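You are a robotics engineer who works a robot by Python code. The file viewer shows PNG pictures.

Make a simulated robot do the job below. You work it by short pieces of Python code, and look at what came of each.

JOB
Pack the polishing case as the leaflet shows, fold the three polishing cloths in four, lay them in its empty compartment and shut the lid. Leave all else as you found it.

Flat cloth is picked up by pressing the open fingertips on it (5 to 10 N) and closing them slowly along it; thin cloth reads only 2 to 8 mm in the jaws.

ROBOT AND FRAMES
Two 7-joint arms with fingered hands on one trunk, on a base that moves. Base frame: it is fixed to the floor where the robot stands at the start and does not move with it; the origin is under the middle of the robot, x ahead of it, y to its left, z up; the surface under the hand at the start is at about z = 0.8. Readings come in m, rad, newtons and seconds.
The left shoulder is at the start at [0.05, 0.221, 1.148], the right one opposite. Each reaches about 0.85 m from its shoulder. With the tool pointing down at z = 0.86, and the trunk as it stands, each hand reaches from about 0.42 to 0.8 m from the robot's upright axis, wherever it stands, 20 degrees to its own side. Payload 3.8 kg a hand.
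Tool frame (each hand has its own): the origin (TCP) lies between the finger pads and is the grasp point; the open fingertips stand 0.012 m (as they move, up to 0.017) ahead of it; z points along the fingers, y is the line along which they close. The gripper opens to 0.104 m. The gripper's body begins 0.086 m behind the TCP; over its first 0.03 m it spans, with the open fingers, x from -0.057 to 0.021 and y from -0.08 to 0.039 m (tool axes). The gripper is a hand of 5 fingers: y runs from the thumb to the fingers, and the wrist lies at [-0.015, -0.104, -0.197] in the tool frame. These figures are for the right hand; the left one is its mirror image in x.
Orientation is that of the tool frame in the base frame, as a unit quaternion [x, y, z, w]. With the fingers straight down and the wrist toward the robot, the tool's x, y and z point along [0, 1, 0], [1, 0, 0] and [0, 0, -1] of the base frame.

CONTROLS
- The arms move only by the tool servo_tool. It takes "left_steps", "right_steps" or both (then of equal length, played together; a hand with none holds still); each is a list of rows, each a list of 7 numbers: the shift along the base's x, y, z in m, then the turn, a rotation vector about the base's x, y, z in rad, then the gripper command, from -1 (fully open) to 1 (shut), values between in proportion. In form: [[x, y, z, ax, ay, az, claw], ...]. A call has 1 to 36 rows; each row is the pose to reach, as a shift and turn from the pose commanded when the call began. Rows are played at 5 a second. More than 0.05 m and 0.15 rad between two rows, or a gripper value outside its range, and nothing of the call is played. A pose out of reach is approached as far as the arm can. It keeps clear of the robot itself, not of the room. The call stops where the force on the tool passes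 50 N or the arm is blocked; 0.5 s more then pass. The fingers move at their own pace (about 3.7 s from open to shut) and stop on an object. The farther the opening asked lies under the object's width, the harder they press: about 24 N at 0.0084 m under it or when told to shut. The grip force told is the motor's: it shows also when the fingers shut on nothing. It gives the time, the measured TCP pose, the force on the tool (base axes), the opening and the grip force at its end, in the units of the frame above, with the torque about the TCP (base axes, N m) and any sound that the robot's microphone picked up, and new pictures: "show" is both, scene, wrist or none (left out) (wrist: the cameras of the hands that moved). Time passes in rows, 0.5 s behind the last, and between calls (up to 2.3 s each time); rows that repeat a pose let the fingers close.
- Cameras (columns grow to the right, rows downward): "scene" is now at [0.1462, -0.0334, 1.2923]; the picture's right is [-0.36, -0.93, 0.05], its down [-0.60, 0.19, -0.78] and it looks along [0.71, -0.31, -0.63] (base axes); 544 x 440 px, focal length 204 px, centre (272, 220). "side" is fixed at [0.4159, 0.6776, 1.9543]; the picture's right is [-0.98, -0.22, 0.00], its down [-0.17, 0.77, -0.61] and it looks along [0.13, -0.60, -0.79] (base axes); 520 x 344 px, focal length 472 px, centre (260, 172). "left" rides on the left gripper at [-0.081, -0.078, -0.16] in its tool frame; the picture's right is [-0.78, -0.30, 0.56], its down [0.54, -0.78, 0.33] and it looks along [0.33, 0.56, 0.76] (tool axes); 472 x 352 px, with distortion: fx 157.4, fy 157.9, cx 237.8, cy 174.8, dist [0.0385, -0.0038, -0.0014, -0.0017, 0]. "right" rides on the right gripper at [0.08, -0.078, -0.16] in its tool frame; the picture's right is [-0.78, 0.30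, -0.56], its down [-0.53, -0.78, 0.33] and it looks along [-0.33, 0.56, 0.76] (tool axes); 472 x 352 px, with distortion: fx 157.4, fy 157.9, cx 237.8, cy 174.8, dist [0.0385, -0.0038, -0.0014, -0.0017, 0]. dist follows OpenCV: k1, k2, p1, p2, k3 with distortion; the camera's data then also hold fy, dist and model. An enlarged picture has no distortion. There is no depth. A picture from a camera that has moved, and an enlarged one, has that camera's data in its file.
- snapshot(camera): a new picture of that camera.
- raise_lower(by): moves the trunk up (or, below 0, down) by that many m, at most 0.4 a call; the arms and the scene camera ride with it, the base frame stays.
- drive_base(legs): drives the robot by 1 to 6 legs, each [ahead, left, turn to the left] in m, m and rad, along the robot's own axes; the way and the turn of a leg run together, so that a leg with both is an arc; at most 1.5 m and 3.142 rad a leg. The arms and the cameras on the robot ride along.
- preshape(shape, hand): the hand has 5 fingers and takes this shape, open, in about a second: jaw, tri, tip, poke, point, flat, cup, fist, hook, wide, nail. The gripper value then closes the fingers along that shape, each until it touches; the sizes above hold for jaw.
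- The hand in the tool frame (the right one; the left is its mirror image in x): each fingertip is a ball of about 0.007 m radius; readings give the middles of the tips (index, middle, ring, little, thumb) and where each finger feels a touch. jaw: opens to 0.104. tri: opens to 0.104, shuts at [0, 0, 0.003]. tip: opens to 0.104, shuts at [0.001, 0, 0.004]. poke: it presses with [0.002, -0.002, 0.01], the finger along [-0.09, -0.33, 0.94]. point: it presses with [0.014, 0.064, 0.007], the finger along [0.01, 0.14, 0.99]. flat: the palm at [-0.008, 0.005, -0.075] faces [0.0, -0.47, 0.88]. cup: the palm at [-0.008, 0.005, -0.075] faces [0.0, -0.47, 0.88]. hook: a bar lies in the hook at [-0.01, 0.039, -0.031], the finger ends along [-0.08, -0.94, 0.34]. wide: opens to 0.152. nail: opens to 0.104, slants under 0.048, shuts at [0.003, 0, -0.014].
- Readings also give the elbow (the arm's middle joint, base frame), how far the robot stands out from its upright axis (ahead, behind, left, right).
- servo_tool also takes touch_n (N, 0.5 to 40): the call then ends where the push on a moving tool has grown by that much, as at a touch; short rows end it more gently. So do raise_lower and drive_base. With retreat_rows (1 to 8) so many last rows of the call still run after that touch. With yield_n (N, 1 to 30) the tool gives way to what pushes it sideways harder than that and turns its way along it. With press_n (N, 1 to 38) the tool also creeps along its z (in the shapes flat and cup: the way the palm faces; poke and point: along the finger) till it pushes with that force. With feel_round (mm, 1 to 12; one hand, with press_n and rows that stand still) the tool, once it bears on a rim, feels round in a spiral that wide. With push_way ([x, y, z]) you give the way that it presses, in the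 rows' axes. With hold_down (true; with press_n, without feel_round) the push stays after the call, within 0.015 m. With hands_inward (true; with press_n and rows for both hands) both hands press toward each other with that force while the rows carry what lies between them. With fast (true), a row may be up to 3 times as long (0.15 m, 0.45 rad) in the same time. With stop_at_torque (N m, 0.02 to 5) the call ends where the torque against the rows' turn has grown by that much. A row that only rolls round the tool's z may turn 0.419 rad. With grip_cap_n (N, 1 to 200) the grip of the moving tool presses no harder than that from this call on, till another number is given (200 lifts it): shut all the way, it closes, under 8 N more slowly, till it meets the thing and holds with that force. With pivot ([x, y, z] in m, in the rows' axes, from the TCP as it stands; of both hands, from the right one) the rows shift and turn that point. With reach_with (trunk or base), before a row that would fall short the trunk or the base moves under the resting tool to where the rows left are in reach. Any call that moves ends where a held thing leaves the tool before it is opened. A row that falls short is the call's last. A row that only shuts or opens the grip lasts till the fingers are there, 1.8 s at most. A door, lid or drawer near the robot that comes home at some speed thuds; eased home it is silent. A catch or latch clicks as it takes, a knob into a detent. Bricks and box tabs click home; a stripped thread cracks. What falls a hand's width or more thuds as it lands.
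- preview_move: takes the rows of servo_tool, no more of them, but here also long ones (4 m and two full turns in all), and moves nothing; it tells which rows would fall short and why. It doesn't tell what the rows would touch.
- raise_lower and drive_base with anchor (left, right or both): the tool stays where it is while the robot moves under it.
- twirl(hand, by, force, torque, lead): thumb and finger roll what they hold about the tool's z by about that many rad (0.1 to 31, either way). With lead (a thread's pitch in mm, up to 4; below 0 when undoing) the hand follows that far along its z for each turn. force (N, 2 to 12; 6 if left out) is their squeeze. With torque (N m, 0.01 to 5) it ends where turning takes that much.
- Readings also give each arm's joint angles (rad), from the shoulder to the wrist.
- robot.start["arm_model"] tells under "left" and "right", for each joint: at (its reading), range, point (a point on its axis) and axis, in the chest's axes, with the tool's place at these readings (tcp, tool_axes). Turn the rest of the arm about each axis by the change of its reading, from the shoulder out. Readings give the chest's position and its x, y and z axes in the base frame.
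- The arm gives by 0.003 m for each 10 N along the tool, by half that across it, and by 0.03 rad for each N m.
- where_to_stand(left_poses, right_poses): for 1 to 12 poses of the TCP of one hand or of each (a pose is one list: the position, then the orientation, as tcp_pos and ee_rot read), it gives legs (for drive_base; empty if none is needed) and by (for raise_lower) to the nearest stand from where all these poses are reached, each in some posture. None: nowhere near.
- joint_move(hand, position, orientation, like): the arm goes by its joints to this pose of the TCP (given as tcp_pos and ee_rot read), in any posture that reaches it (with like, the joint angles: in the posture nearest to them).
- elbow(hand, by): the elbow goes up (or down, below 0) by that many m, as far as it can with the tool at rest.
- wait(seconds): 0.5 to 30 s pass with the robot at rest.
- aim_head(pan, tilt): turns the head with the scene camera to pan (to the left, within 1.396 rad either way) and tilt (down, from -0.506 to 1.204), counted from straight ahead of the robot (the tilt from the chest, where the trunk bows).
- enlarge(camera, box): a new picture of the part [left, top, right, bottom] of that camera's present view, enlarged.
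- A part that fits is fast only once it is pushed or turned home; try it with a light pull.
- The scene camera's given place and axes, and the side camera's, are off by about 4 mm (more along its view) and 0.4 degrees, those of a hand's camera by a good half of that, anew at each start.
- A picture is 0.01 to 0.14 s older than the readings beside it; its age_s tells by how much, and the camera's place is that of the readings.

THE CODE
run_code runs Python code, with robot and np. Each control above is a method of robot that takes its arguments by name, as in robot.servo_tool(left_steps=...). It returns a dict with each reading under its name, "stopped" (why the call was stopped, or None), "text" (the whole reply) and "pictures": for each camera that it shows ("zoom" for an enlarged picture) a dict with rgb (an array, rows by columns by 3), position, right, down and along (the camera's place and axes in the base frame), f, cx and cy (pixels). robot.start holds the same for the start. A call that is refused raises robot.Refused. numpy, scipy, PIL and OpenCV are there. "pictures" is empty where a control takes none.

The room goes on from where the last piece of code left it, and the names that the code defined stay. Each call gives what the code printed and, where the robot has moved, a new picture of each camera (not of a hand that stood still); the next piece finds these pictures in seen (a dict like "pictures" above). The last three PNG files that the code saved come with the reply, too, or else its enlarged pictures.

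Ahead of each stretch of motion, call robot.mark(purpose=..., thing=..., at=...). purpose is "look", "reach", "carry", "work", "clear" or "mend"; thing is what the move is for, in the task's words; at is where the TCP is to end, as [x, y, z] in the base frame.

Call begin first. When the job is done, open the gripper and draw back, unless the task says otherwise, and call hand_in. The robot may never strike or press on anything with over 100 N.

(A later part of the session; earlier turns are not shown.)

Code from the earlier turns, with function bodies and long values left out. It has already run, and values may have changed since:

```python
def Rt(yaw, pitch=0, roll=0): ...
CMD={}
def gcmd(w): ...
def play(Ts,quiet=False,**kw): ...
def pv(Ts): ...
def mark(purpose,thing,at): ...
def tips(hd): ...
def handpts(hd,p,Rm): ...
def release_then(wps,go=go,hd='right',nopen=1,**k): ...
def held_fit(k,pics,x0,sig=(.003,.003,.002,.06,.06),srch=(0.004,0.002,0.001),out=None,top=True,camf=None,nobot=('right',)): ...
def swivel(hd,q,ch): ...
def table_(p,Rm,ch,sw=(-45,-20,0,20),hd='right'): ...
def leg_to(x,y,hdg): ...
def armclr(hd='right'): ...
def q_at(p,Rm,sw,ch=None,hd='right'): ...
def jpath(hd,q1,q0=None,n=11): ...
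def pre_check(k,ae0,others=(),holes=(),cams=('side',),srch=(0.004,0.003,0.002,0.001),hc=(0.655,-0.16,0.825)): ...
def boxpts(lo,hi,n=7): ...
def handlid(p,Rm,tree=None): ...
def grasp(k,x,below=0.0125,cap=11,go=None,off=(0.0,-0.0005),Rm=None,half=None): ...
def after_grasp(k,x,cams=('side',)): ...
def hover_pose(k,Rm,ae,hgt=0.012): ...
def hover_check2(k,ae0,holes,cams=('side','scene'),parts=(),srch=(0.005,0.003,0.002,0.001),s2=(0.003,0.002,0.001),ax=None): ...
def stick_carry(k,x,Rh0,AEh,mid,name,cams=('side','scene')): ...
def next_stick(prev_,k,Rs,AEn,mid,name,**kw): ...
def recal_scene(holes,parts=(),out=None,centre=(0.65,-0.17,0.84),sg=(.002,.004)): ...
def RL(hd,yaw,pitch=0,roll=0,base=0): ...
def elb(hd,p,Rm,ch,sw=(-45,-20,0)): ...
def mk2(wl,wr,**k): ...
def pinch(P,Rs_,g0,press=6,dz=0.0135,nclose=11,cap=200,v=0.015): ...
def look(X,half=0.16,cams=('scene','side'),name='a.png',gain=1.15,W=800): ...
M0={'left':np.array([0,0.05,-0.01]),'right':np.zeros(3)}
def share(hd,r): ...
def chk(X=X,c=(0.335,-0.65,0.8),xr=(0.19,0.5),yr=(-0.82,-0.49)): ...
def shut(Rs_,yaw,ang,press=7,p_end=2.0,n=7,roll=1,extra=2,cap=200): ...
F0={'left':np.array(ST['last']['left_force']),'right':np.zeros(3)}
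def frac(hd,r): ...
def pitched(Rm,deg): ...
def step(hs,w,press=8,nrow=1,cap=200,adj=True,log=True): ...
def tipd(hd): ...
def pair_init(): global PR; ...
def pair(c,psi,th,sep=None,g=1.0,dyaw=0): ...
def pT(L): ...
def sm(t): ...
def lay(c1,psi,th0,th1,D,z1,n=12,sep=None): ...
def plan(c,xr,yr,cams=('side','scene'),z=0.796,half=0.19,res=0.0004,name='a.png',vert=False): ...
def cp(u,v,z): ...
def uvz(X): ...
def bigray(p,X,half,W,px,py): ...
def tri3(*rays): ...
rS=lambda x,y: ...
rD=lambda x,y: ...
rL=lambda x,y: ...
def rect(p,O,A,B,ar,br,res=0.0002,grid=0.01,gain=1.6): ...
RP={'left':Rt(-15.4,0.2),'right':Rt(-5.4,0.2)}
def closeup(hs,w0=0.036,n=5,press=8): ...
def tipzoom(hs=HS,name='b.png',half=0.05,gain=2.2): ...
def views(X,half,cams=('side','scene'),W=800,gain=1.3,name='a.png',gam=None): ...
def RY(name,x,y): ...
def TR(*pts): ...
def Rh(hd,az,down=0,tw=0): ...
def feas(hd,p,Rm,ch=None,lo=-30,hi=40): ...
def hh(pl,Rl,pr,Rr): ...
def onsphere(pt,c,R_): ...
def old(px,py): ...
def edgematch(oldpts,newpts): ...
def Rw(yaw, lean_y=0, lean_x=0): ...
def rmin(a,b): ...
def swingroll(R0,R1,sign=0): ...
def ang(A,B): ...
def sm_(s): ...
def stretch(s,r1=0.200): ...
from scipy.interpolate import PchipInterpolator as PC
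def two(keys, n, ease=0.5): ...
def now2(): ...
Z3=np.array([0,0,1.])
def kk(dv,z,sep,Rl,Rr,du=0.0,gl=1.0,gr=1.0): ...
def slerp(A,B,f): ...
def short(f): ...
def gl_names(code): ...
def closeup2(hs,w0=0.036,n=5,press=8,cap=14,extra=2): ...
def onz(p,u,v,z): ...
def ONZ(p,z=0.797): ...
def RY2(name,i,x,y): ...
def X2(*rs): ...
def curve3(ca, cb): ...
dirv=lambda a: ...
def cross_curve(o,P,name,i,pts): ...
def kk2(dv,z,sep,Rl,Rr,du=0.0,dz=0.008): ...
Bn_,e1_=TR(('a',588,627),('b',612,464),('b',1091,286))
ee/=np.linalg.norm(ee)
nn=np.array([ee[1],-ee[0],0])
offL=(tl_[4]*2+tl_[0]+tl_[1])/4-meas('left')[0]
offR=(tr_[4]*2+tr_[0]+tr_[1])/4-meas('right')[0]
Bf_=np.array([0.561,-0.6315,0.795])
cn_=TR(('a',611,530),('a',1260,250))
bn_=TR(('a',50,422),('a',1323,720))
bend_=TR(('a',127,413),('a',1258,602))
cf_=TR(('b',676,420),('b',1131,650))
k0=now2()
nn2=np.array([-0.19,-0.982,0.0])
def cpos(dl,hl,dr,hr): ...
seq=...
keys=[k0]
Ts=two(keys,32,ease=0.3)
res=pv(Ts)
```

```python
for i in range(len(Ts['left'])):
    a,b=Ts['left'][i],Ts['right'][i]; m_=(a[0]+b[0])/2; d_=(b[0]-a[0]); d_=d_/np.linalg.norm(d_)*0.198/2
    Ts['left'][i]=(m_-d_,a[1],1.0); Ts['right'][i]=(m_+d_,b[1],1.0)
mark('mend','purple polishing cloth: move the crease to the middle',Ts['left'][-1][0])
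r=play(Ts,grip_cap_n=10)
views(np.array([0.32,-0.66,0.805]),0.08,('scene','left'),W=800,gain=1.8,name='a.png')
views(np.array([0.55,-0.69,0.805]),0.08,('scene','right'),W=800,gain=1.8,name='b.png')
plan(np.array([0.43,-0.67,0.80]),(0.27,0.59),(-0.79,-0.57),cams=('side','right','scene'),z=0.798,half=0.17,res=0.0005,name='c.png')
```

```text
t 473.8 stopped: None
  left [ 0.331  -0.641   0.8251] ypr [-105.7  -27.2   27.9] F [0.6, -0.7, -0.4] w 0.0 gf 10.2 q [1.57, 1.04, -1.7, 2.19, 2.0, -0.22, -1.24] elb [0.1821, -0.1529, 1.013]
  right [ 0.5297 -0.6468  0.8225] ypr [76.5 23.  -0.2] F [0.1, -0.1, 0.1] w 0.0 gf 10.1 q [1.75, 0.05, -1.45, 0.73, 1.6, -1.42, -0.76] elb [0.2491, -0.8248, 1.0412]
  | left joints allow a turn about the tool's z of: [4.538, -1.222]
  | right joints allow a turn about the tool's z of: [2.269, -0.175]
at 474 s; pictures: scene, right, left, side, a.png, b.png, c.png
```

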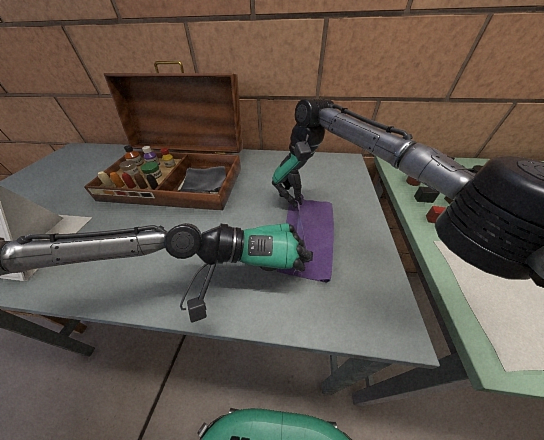

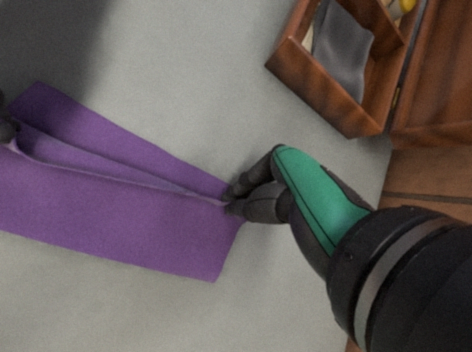

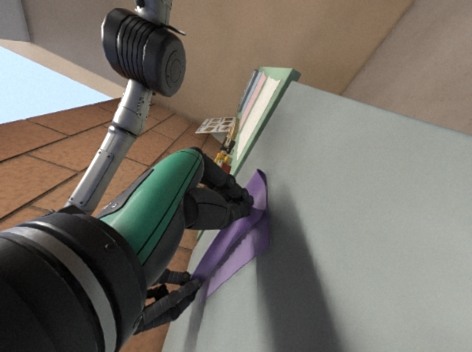

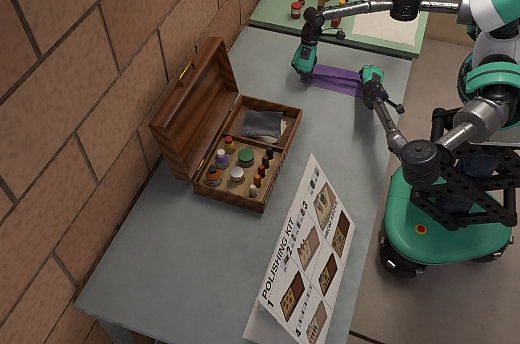

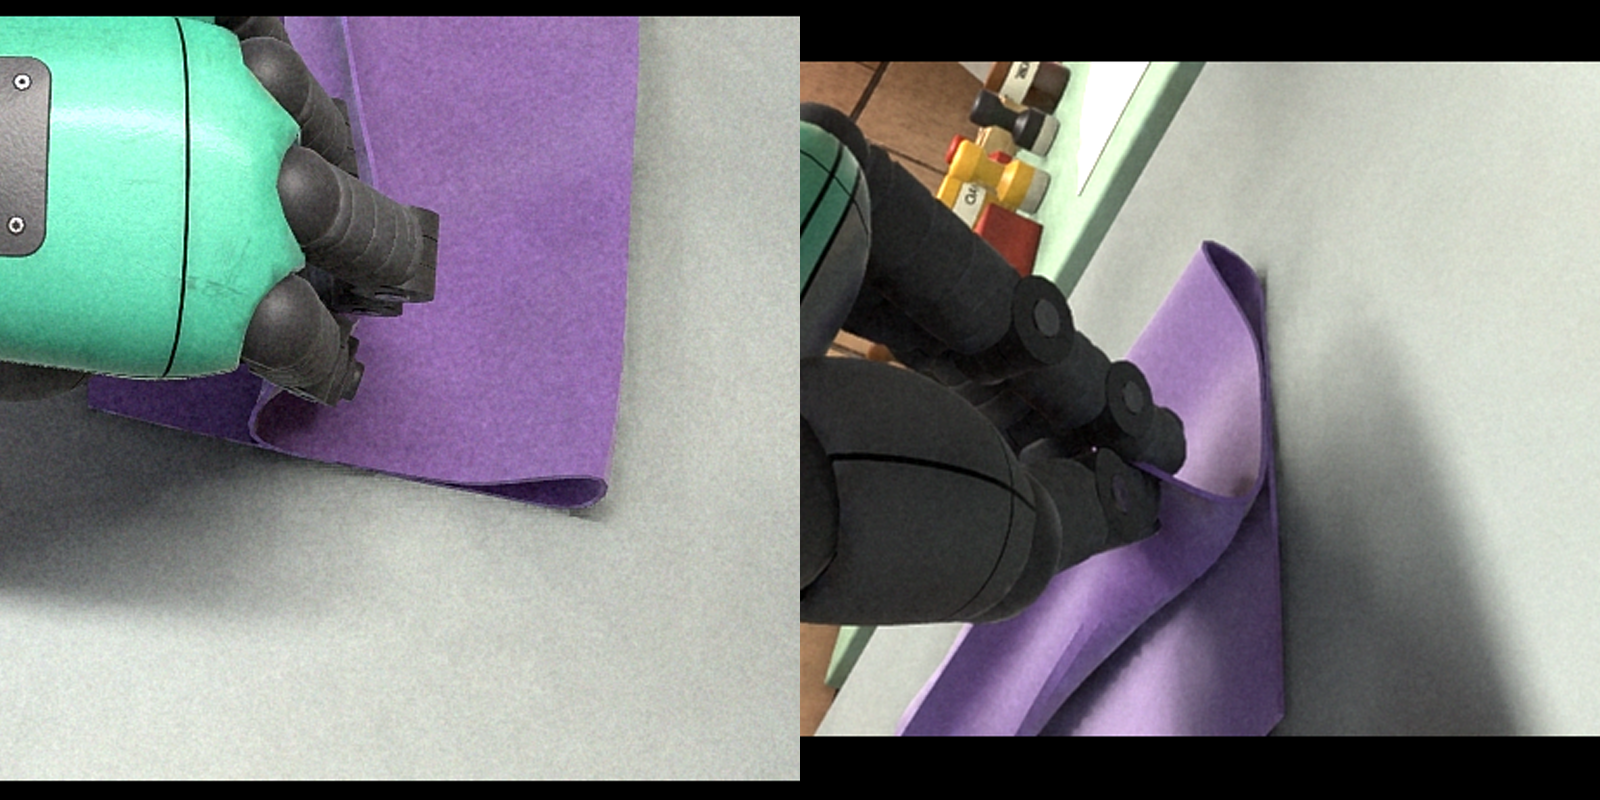

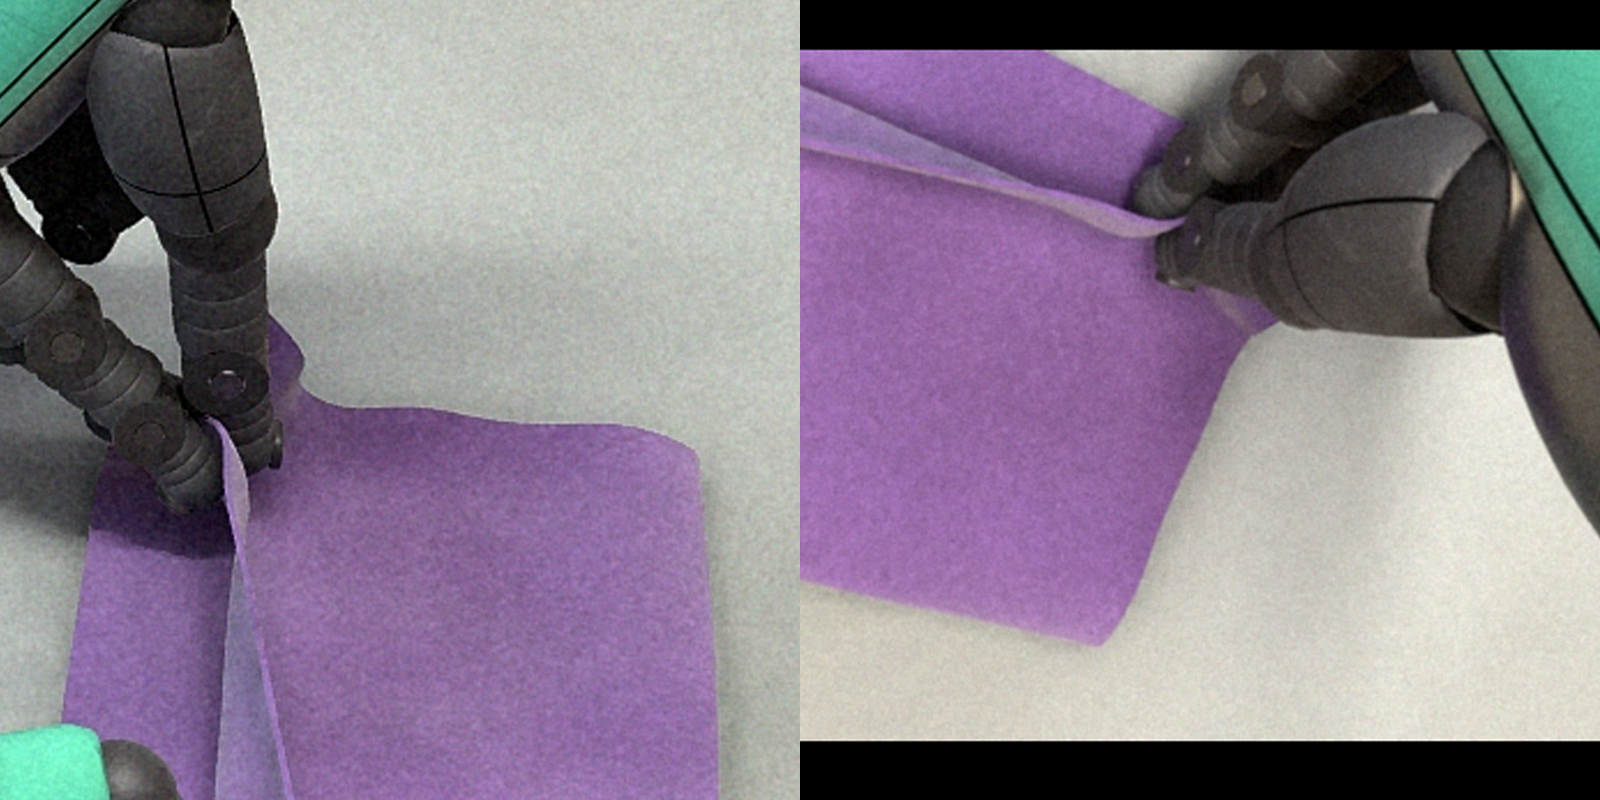

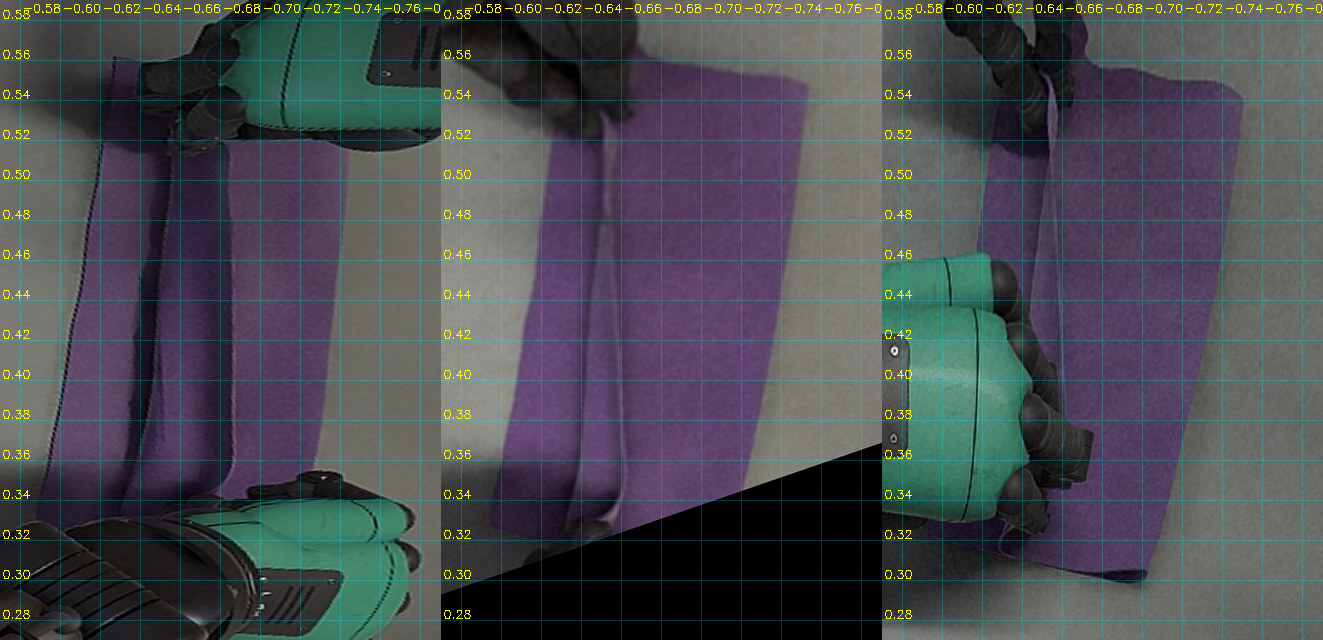

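```python
k0=now2(); pl,pr=k0[0],k0[3]; fw=-nn; g2=gcmd(0.02); g36=gcmd(0.036)
RLf=Rt(-106,30,27); RRf=Rt(77,-27,0)
Ll_=[(pl+fw*a_+Z3*b_,slerp(k0[1],RLf,c_),g_) for a_,b_,c_,g_ in [(0.006,0,0.3,1.0),(0.014,-0.001,0.7,1.0),(0.019,-0.002,1,1.0),(0.019,-0.002,1,g2),(0.019,-0.002,1,g2),(0.027,0.0,1,g2),(0.04,0.006,1,g2),(0.05,0.02,1,g2)]]
Rr_=[(pr+fw*a_+Z3*b_,slerp(k0[4],RRf,c_),g_) for a_,b_,c_,g_ in [(0.004,0,0.3,1.0),(0.009,-0.001,0.7,1.0),(0.012,-0.002,1,1.0),(0.012,-0.002,1,g2),(0.012,-0.002,1,g2),(0.019,0.001,1,g2),(0.03,0.008,1,g2),(0.038,0.024,1,g2)]]
n_=14; Rl2=Rt(-10,0,0); fl,sw_,ph_=swingroll(RLf,Rl2); print(sw_,ph_)
midp=np.array([0.39,-0.625,0.915]); park=np.array([0.575,-0.80,0.96]); Rr2=Rt(62,22,0)
spl=PC([0,0.3,1],[Ll_[-1][0],Ll_[-1][0]+[0.004,0.004,0.042],midp]); spr=PC([0,0.27,1],[Rr_[-1][0],Rr_[-1][0]+[0.01,-0.012,0.06],park])
for i in range(1,n_+1):
    s_=i/n_
    Ll_.append((spl(s_),fl(0.62*s_),g2+(g36-g2)*min(1,s_*2))); Rr_.append((spr(sm_(s_)*0.4+0.6*s_),slerp(RRf,Rr2,sm_(s_)),g2))
Ts={'left':Ll_,'right':Rr_}
print('hh',min(hh(a[0],a[1],b[0],b[1]) for a,b in zip(Ll_,Rr_)),'low',min((lambda A:(A[:,2]-A[:,3]).min())(handpts('left',t[0],t[1])) for t in Ll_))
res=pv(Ts); print(res)
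if 'every row' in res:
    mark('clear','purple polishing cloth',midp)
    r=play(Ts,grip_cap_n=10)
    plan(np.array([0.43,-0.67,0.80]),(0.27,0.59),(-0.79,-0.57),cams=('side','right','scene'),z=0.799,half=0.17,res=0.0005,name='c.png')
    views(np.array([0.43,-0.67,0.81]),0.16,('side','left'),W=800,gain=1.5,name='a.png')
```

```text
65.55957025417207 -73.56535990233114
hh 0.09849188443707627 low 0.7928467322923752
every row is in reach
t 479.3 stopped: None
  left [ 0.3896 -0.6259  0.9156] ypr [-46.4  -7.3  -0.6] F [0.6, -0.2, -0.5] w 0.0348 gf 0.1 q [2.01, 0.81, -1.65, 2.13, 1.22, -0.93, 0.77] elb [0.2299, -0.203, 1.0991]
  right [ 0.5756 -0.7996  0.9602] ypr [ 61.7 -21.9  -0.1] F [-0.4, 0.1, -0.2] w 0.0203 gf 0.0 q [1.61, 0.64, -1.0, 1.02, 1.98, -1.18, -0.94] elb [0.1899, -0.9901, 1.0238]
  | left joints allow a turn about the tool's z of: [3.316, -2.443]
  | right joints allow a turn about the tool's z of: [2.967, -0.349]
at 479 s; pictures: scene, right, left, side, c.png, a.png
```

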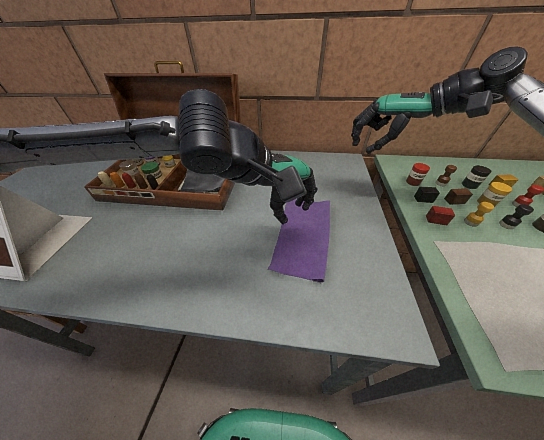

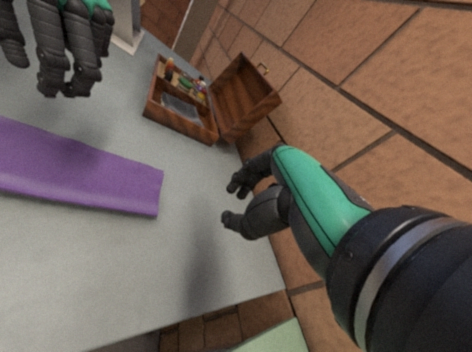

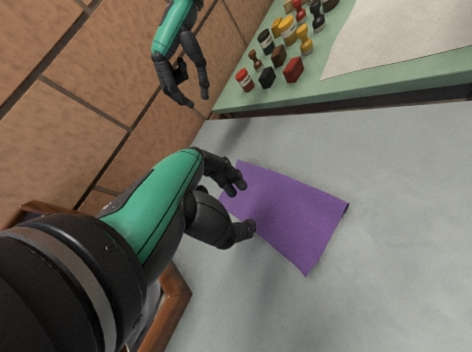

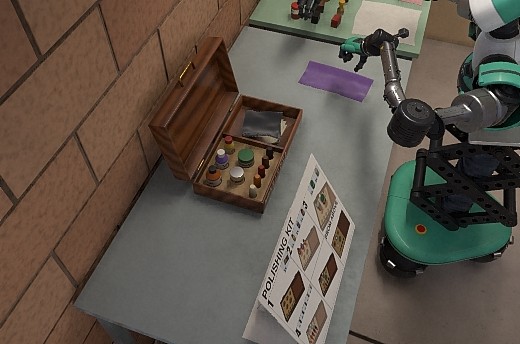

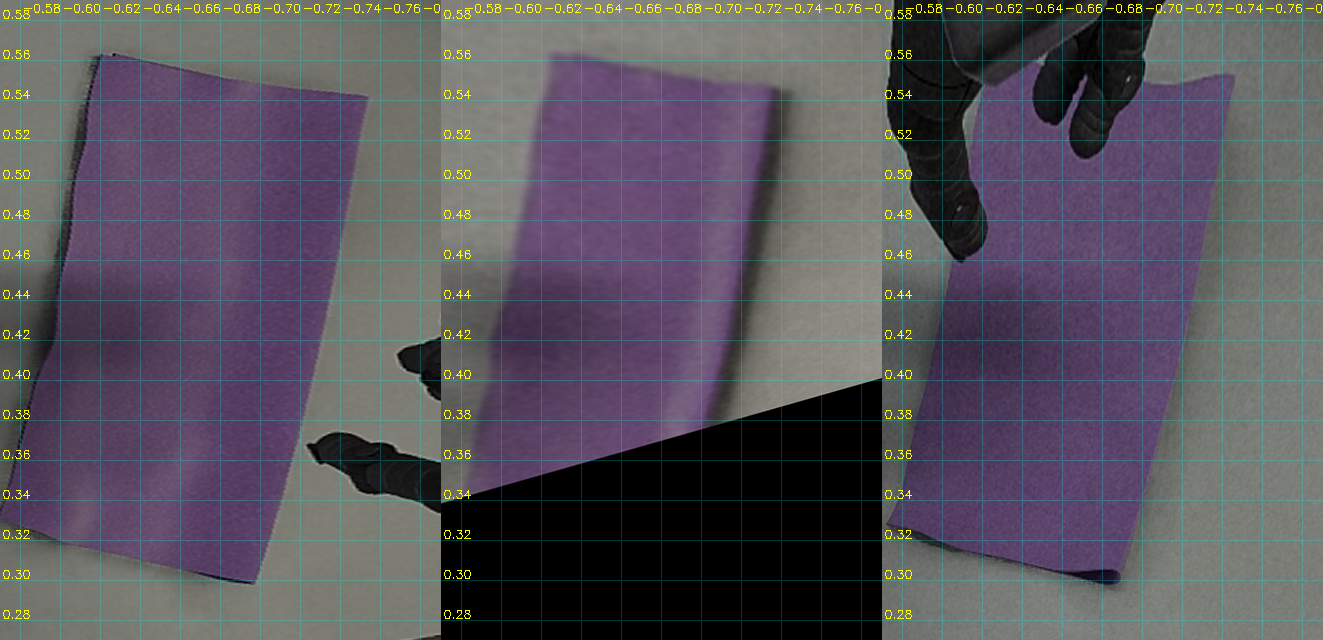

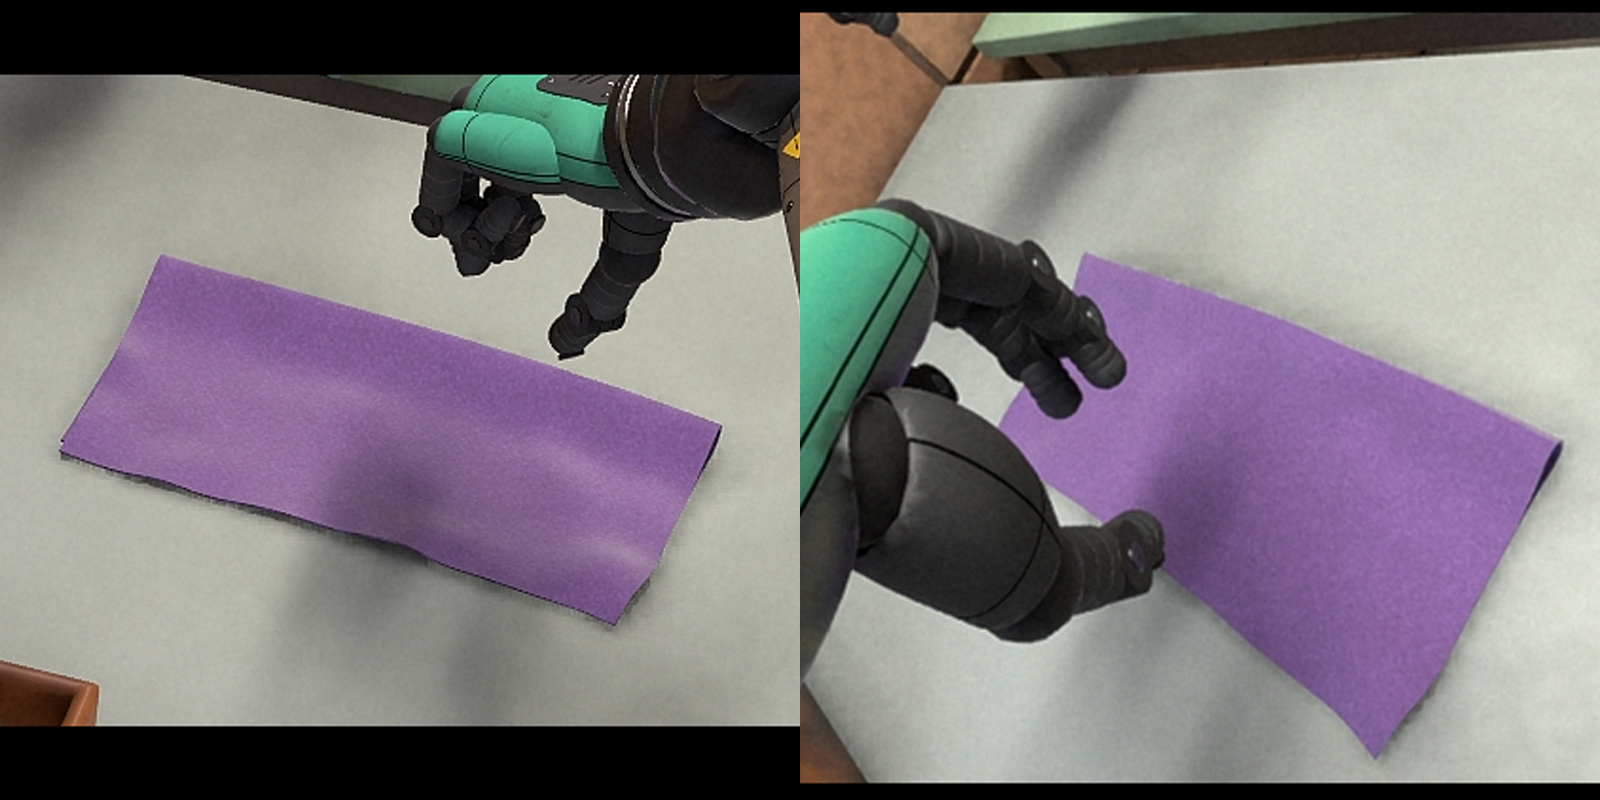

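```python
pc=np.array([0.4325,-0.6625,0.0]); Rp=pitched(Rt(-10.3,0,0),-0.2)
pA,RA=CMD['left'][0].copy(),CMD['left'][1].copy()
fl,sw_,ph_=swingroll(RA,Rp); n_=12
spl=PC([0,0.5,0.8,1],[pA,pc+[-0.008,0.008,0.878],pc+[0,0,0.846],pc+[0,0,0.828]])
Ll_=[(spl(i/n_),fl(min(1,i/8)),g36) for i in range(1,n_+1)]; Ll_+=[Ll_[-1]]*2
res=pv({'left':Ll_}); print(res,min(hh(a[0],a[1],CMD['right'][0],CMD['right'][1]) for a in Ll_))
if 'every row' in res:
    mark('reach','purple polishing cloth: middle of the folded strip',pc+[0,0,0.81])
    r=play({'left':Ll_})
    M0['left']=np.array(r['left_moment']); F0['left']=np.array(r['left_force']); RP['left']=Rp
    r=play({'left':[(pc+[0,0,0.818],Rp,g36),(pc+[0,0,0.812],Rp,g36)]},quiet=True)
    r=step(['left'],0.036,nrow=3,cap=14)
    print(tips('left')[[0,1,4]])
```

```text
every row is in reach 0.13795758172659567
t 482.3 stopped: None
  left [ 0.4317 -0.6634  0.8282] ypr [-10.2   0.1   0.2] F [0.4, -0.1, -0.3] w 0.0348 gf 0.1 q [1.93, 0.4, -1.78, 1.83, 0.97, -1.28, 1.48] elb [0.2801, -0.3109, 1.085]
  | left joints allow a turn about the tool's z of: [2.967, -2.269]
left w 0.0359 on fingers 0.24 Fz 10.4 z 0.8076 pitch -0.20 tips y [ 0.0248  0.025  -0.0263] z [0.0038 0.0042 0.0032] gf 0.1 None
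[[ 0.4548 -0.6769  0.8037]
 [ 0.4581 -0.6598  0.8034]
 [ 0.4064 -0.6574  0.8045]]
at 484 s; pictures: scene, left, side
```

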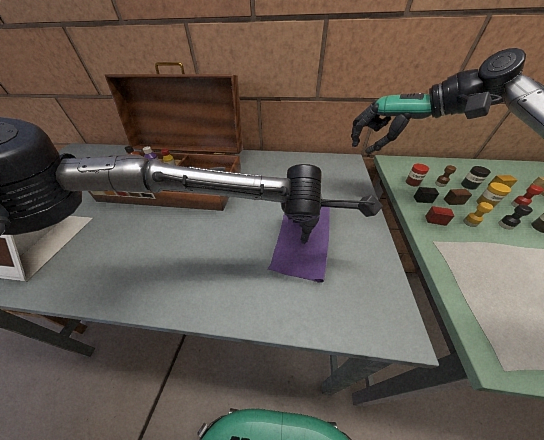

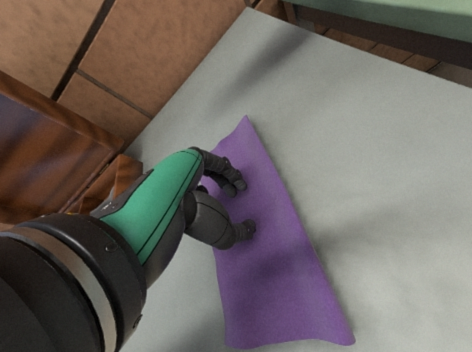

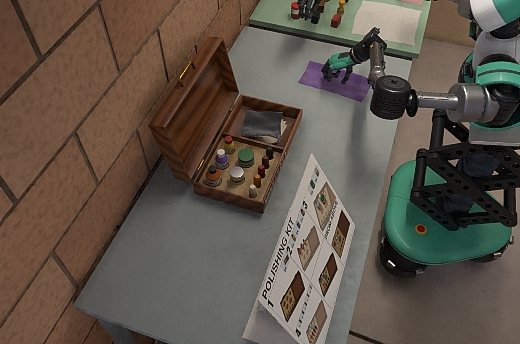

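```python
r=closeup2(['left'],extra=1)
Xs=np.array([0.433,-0.661,0.81])
views(Xs,0.09,('side','left'),W=800,gain=1.5,name='a.png')
plan(np.array([0.43,-0.67,0.80]),(0.27,0.59),(-0.79,-0.55),cams=('side','left','scene'),z=0.799,half=0.17,res=0.0005,name='c.png')
```

```text
left w 0.01 gf 14.5 d [0.0155 0.0155] F [1.5, -0.2, 8.2] [0.4331, -0.6639, 0.8063] [[-0.0081, 0.0096, 0.0022], [0.0087, 0.0085, 0.0024], [-0.0005, -0.0037, -0.0002]] None
at 487 s; pictures: scene, left, side, a.png, c.png
```

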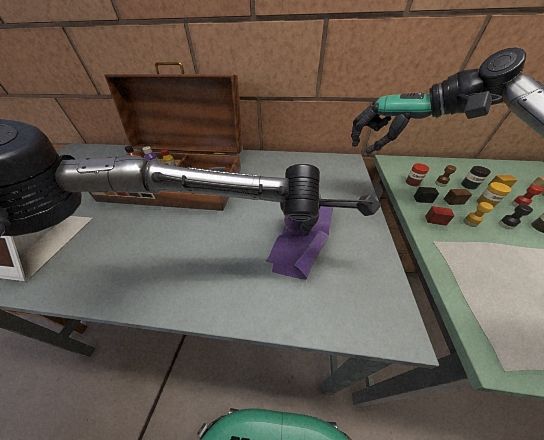

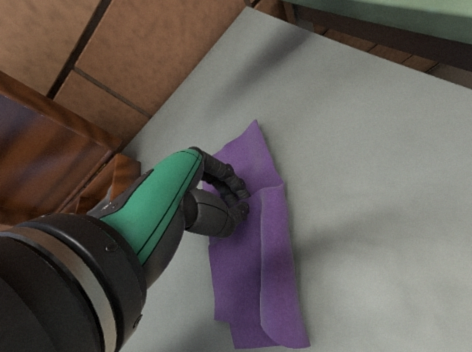

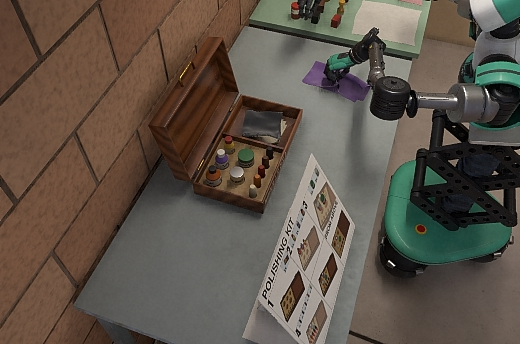

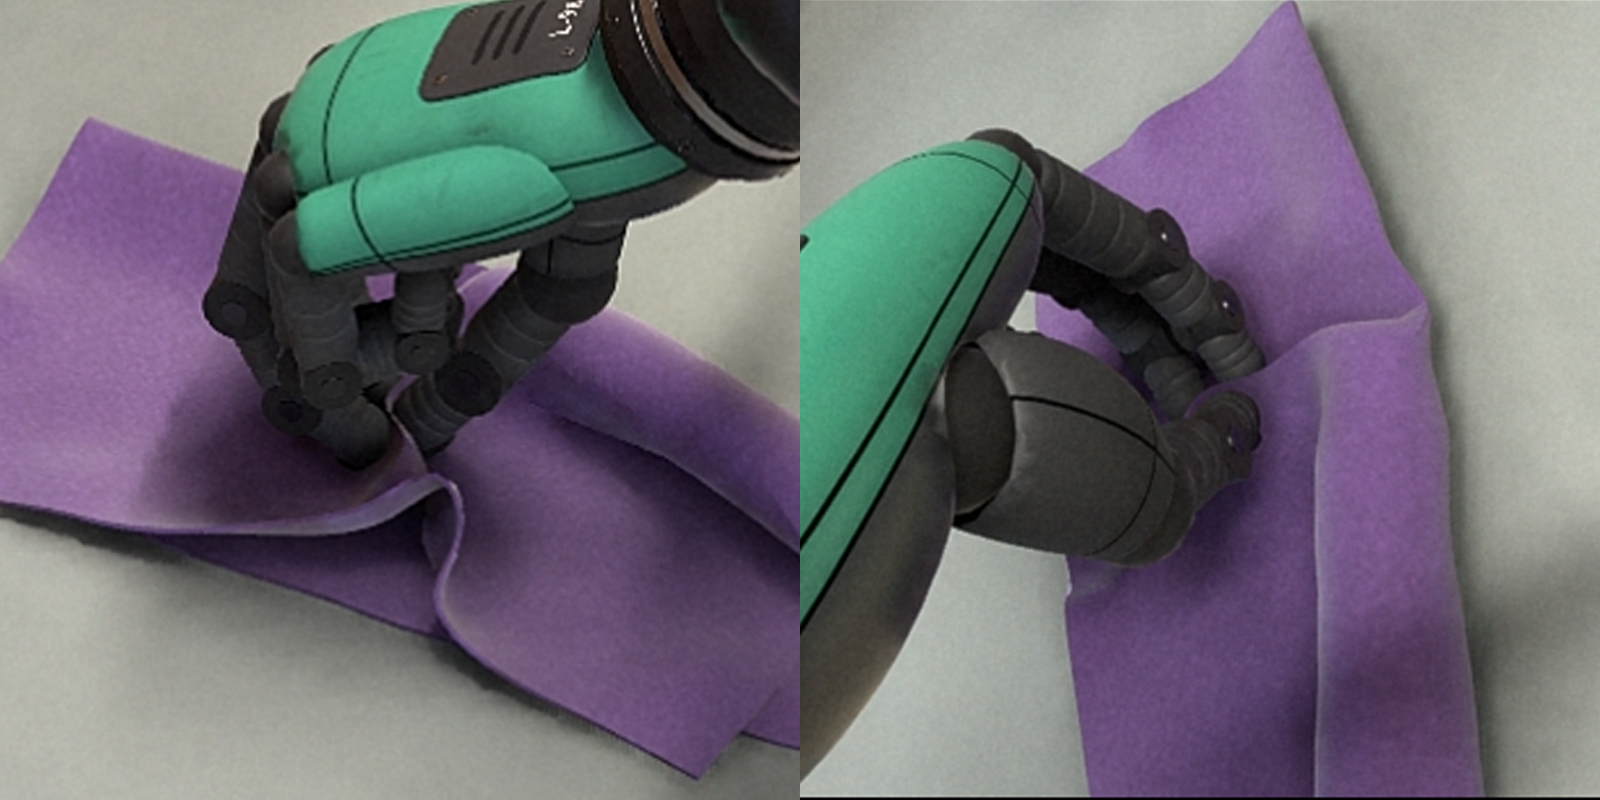

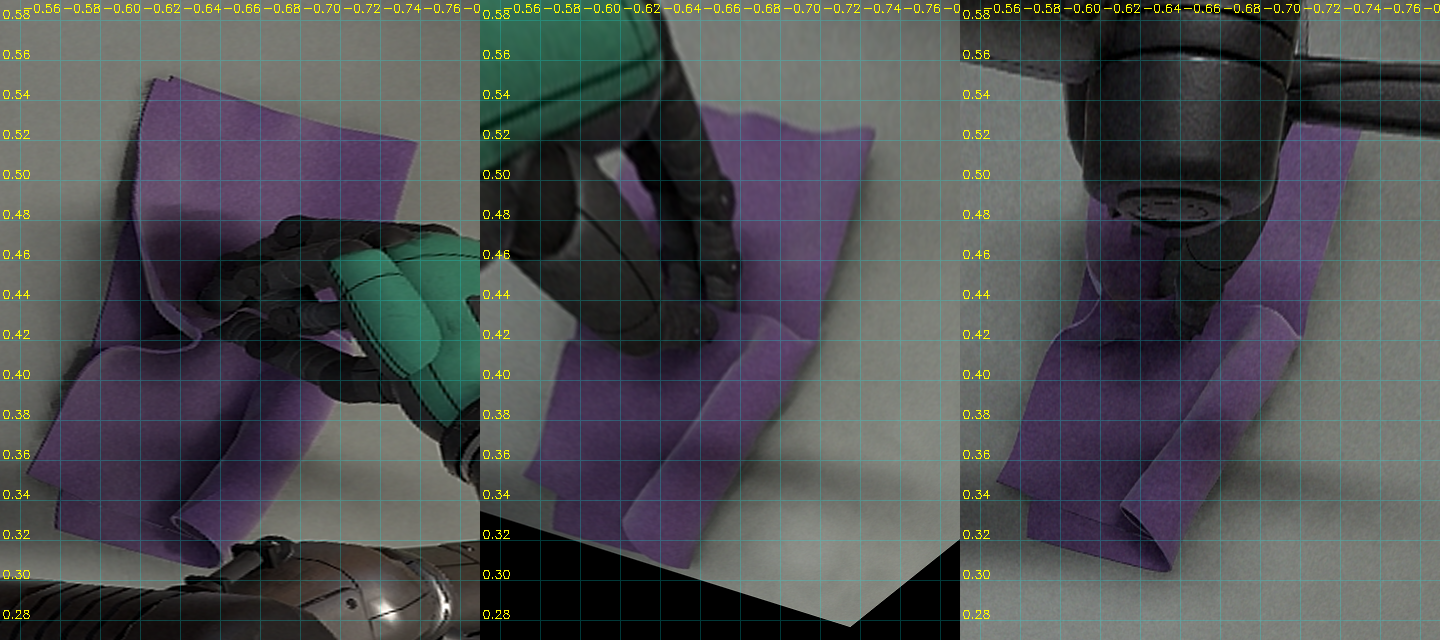

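```python
mark('mend','purple polishing cloth: smooth the one-layer pleat back',CMD['left'][0])
G_=[1.0]+list(np.linspace(gcmd(0.012),gcmd(0.038),5))+[gcmd(0.038)]*2
r=play({'left':[(CMD['left'][0],RP['left'],float(g_)) for g_ in G_]},press_n=8,grip_cap_n=14)
print(tips('left')[[0,1,4]])
views(Xs,0.14,('side','left'),W=800,gain=1.5,name='a.png')
plan(np.array([0.43,-0.67,0.80]),(0.27,0.59),(-0.79,-0.55),cams=('side','left','scene'),z=0.799,half=0.17,res=0.0005,name='c.png')
```

```text
t 489.7 stopped: None
  left [ 0.4329 -0.664   0.8064] ypr [-10.1   0.5  -0. ] F [2.0, 0.1, 6.0] w 0.0281 gf 4.0 q [1.88, 0.4, -1.79, 1.82, 0.93, -1.25, 1.5] elb [0.2819, -0.313, 1.072]
  | left joints allow a turn about the tool's z of: [2.793, -2.269]
[[ 0.4483 -0.6748  0.8051]
 [ 0.4524 -0.658   0.8042]
 [ 0.4226 -0.663   0.806 ]]
at 490 s; pictures: scene, left, side, a.png, c.png
```

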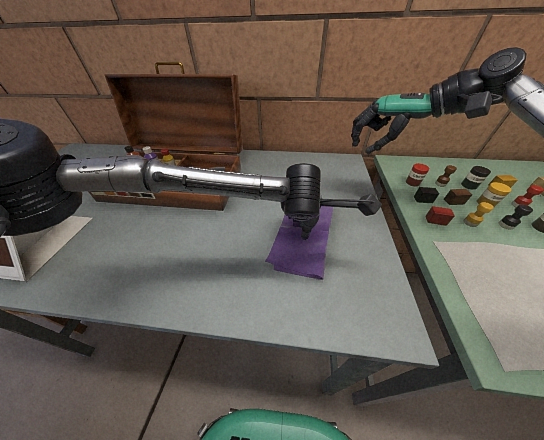

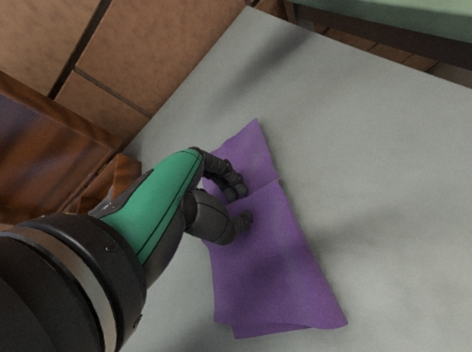

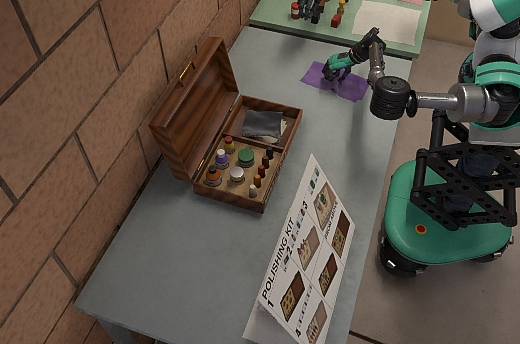

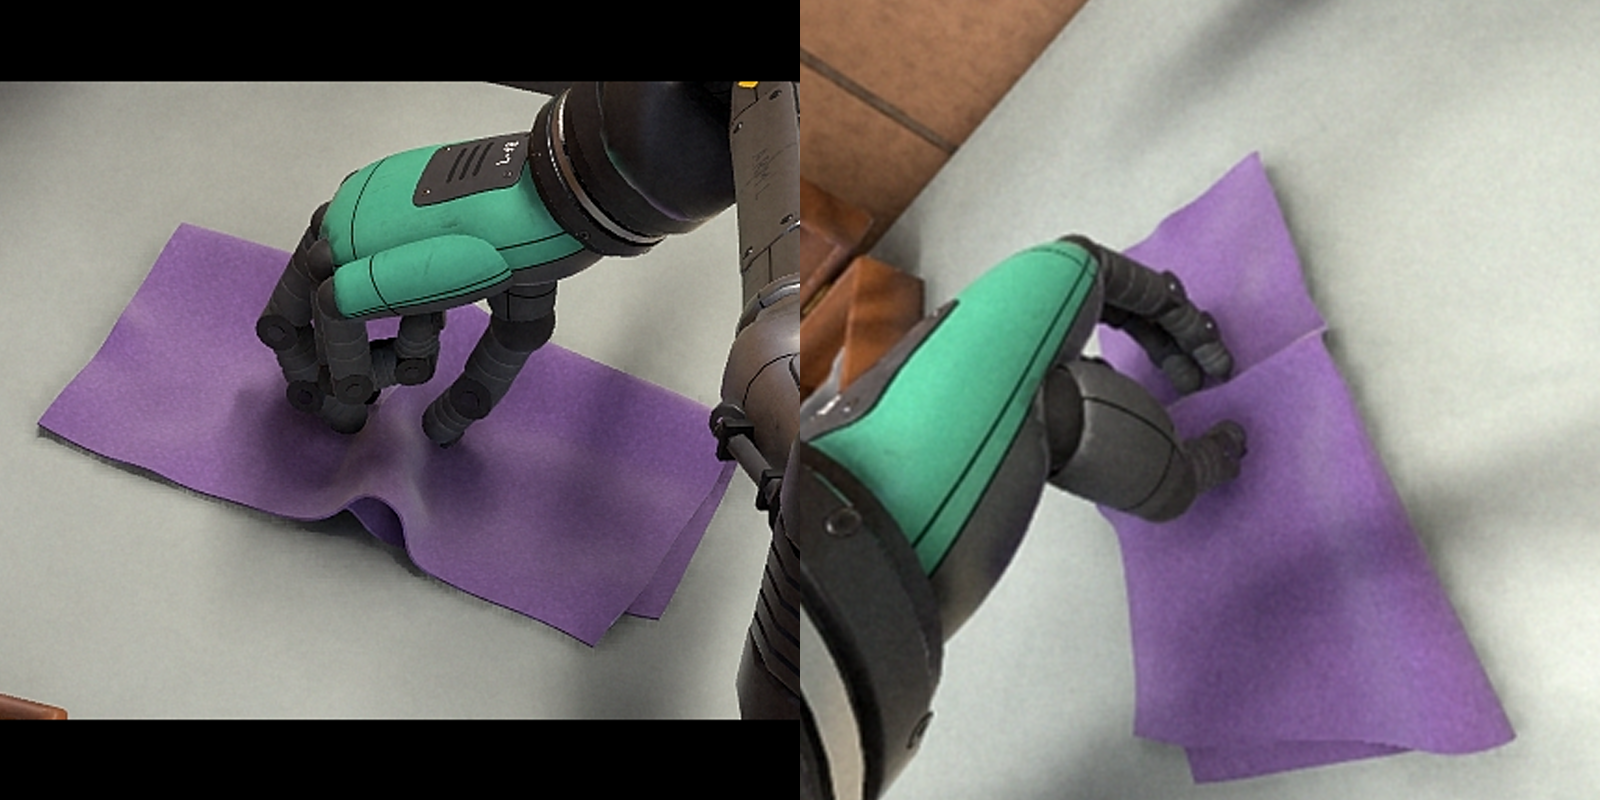

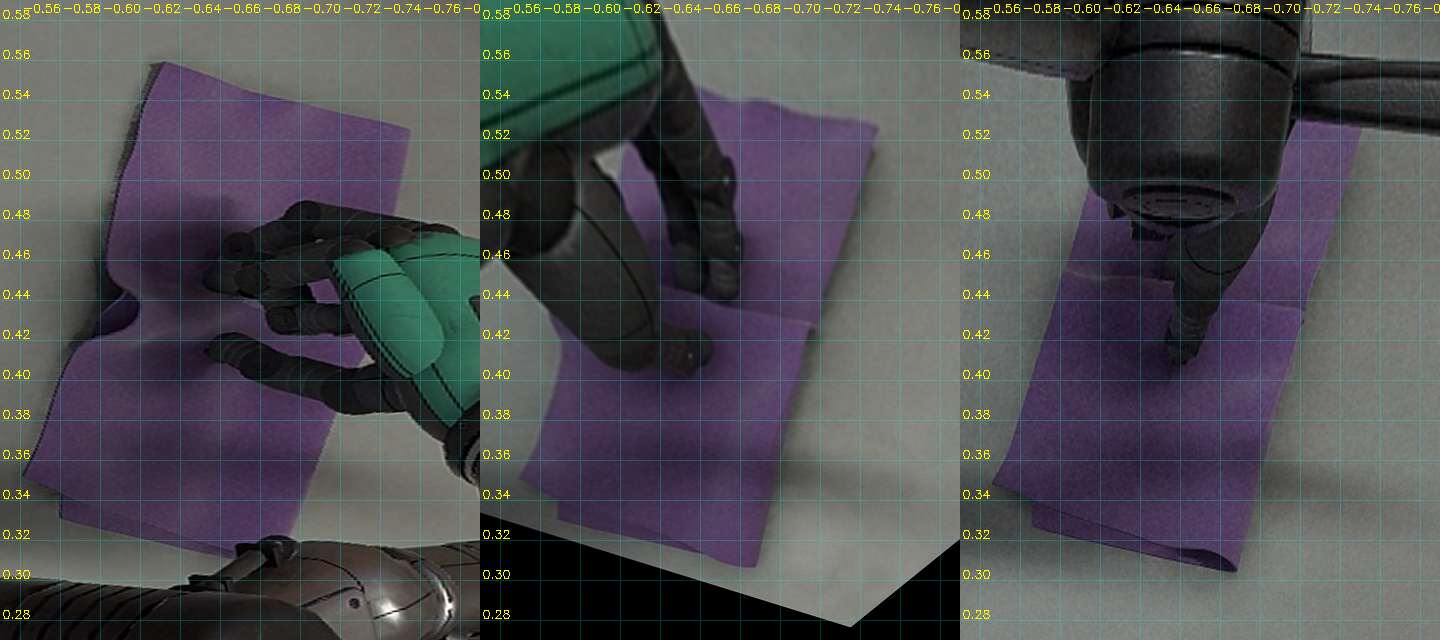

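```python
views(np.array([0.44,-0.61,0.805]),0.045,('side','scene'),W=800,gain=1.8,name='a.png')
views(np.array([0.428,-0.715,0.805]),0.045,('left','right'),W=800,gain=1.8,name='b.png')
```

```text
at 490 s; pictures: a.png, b.png
```

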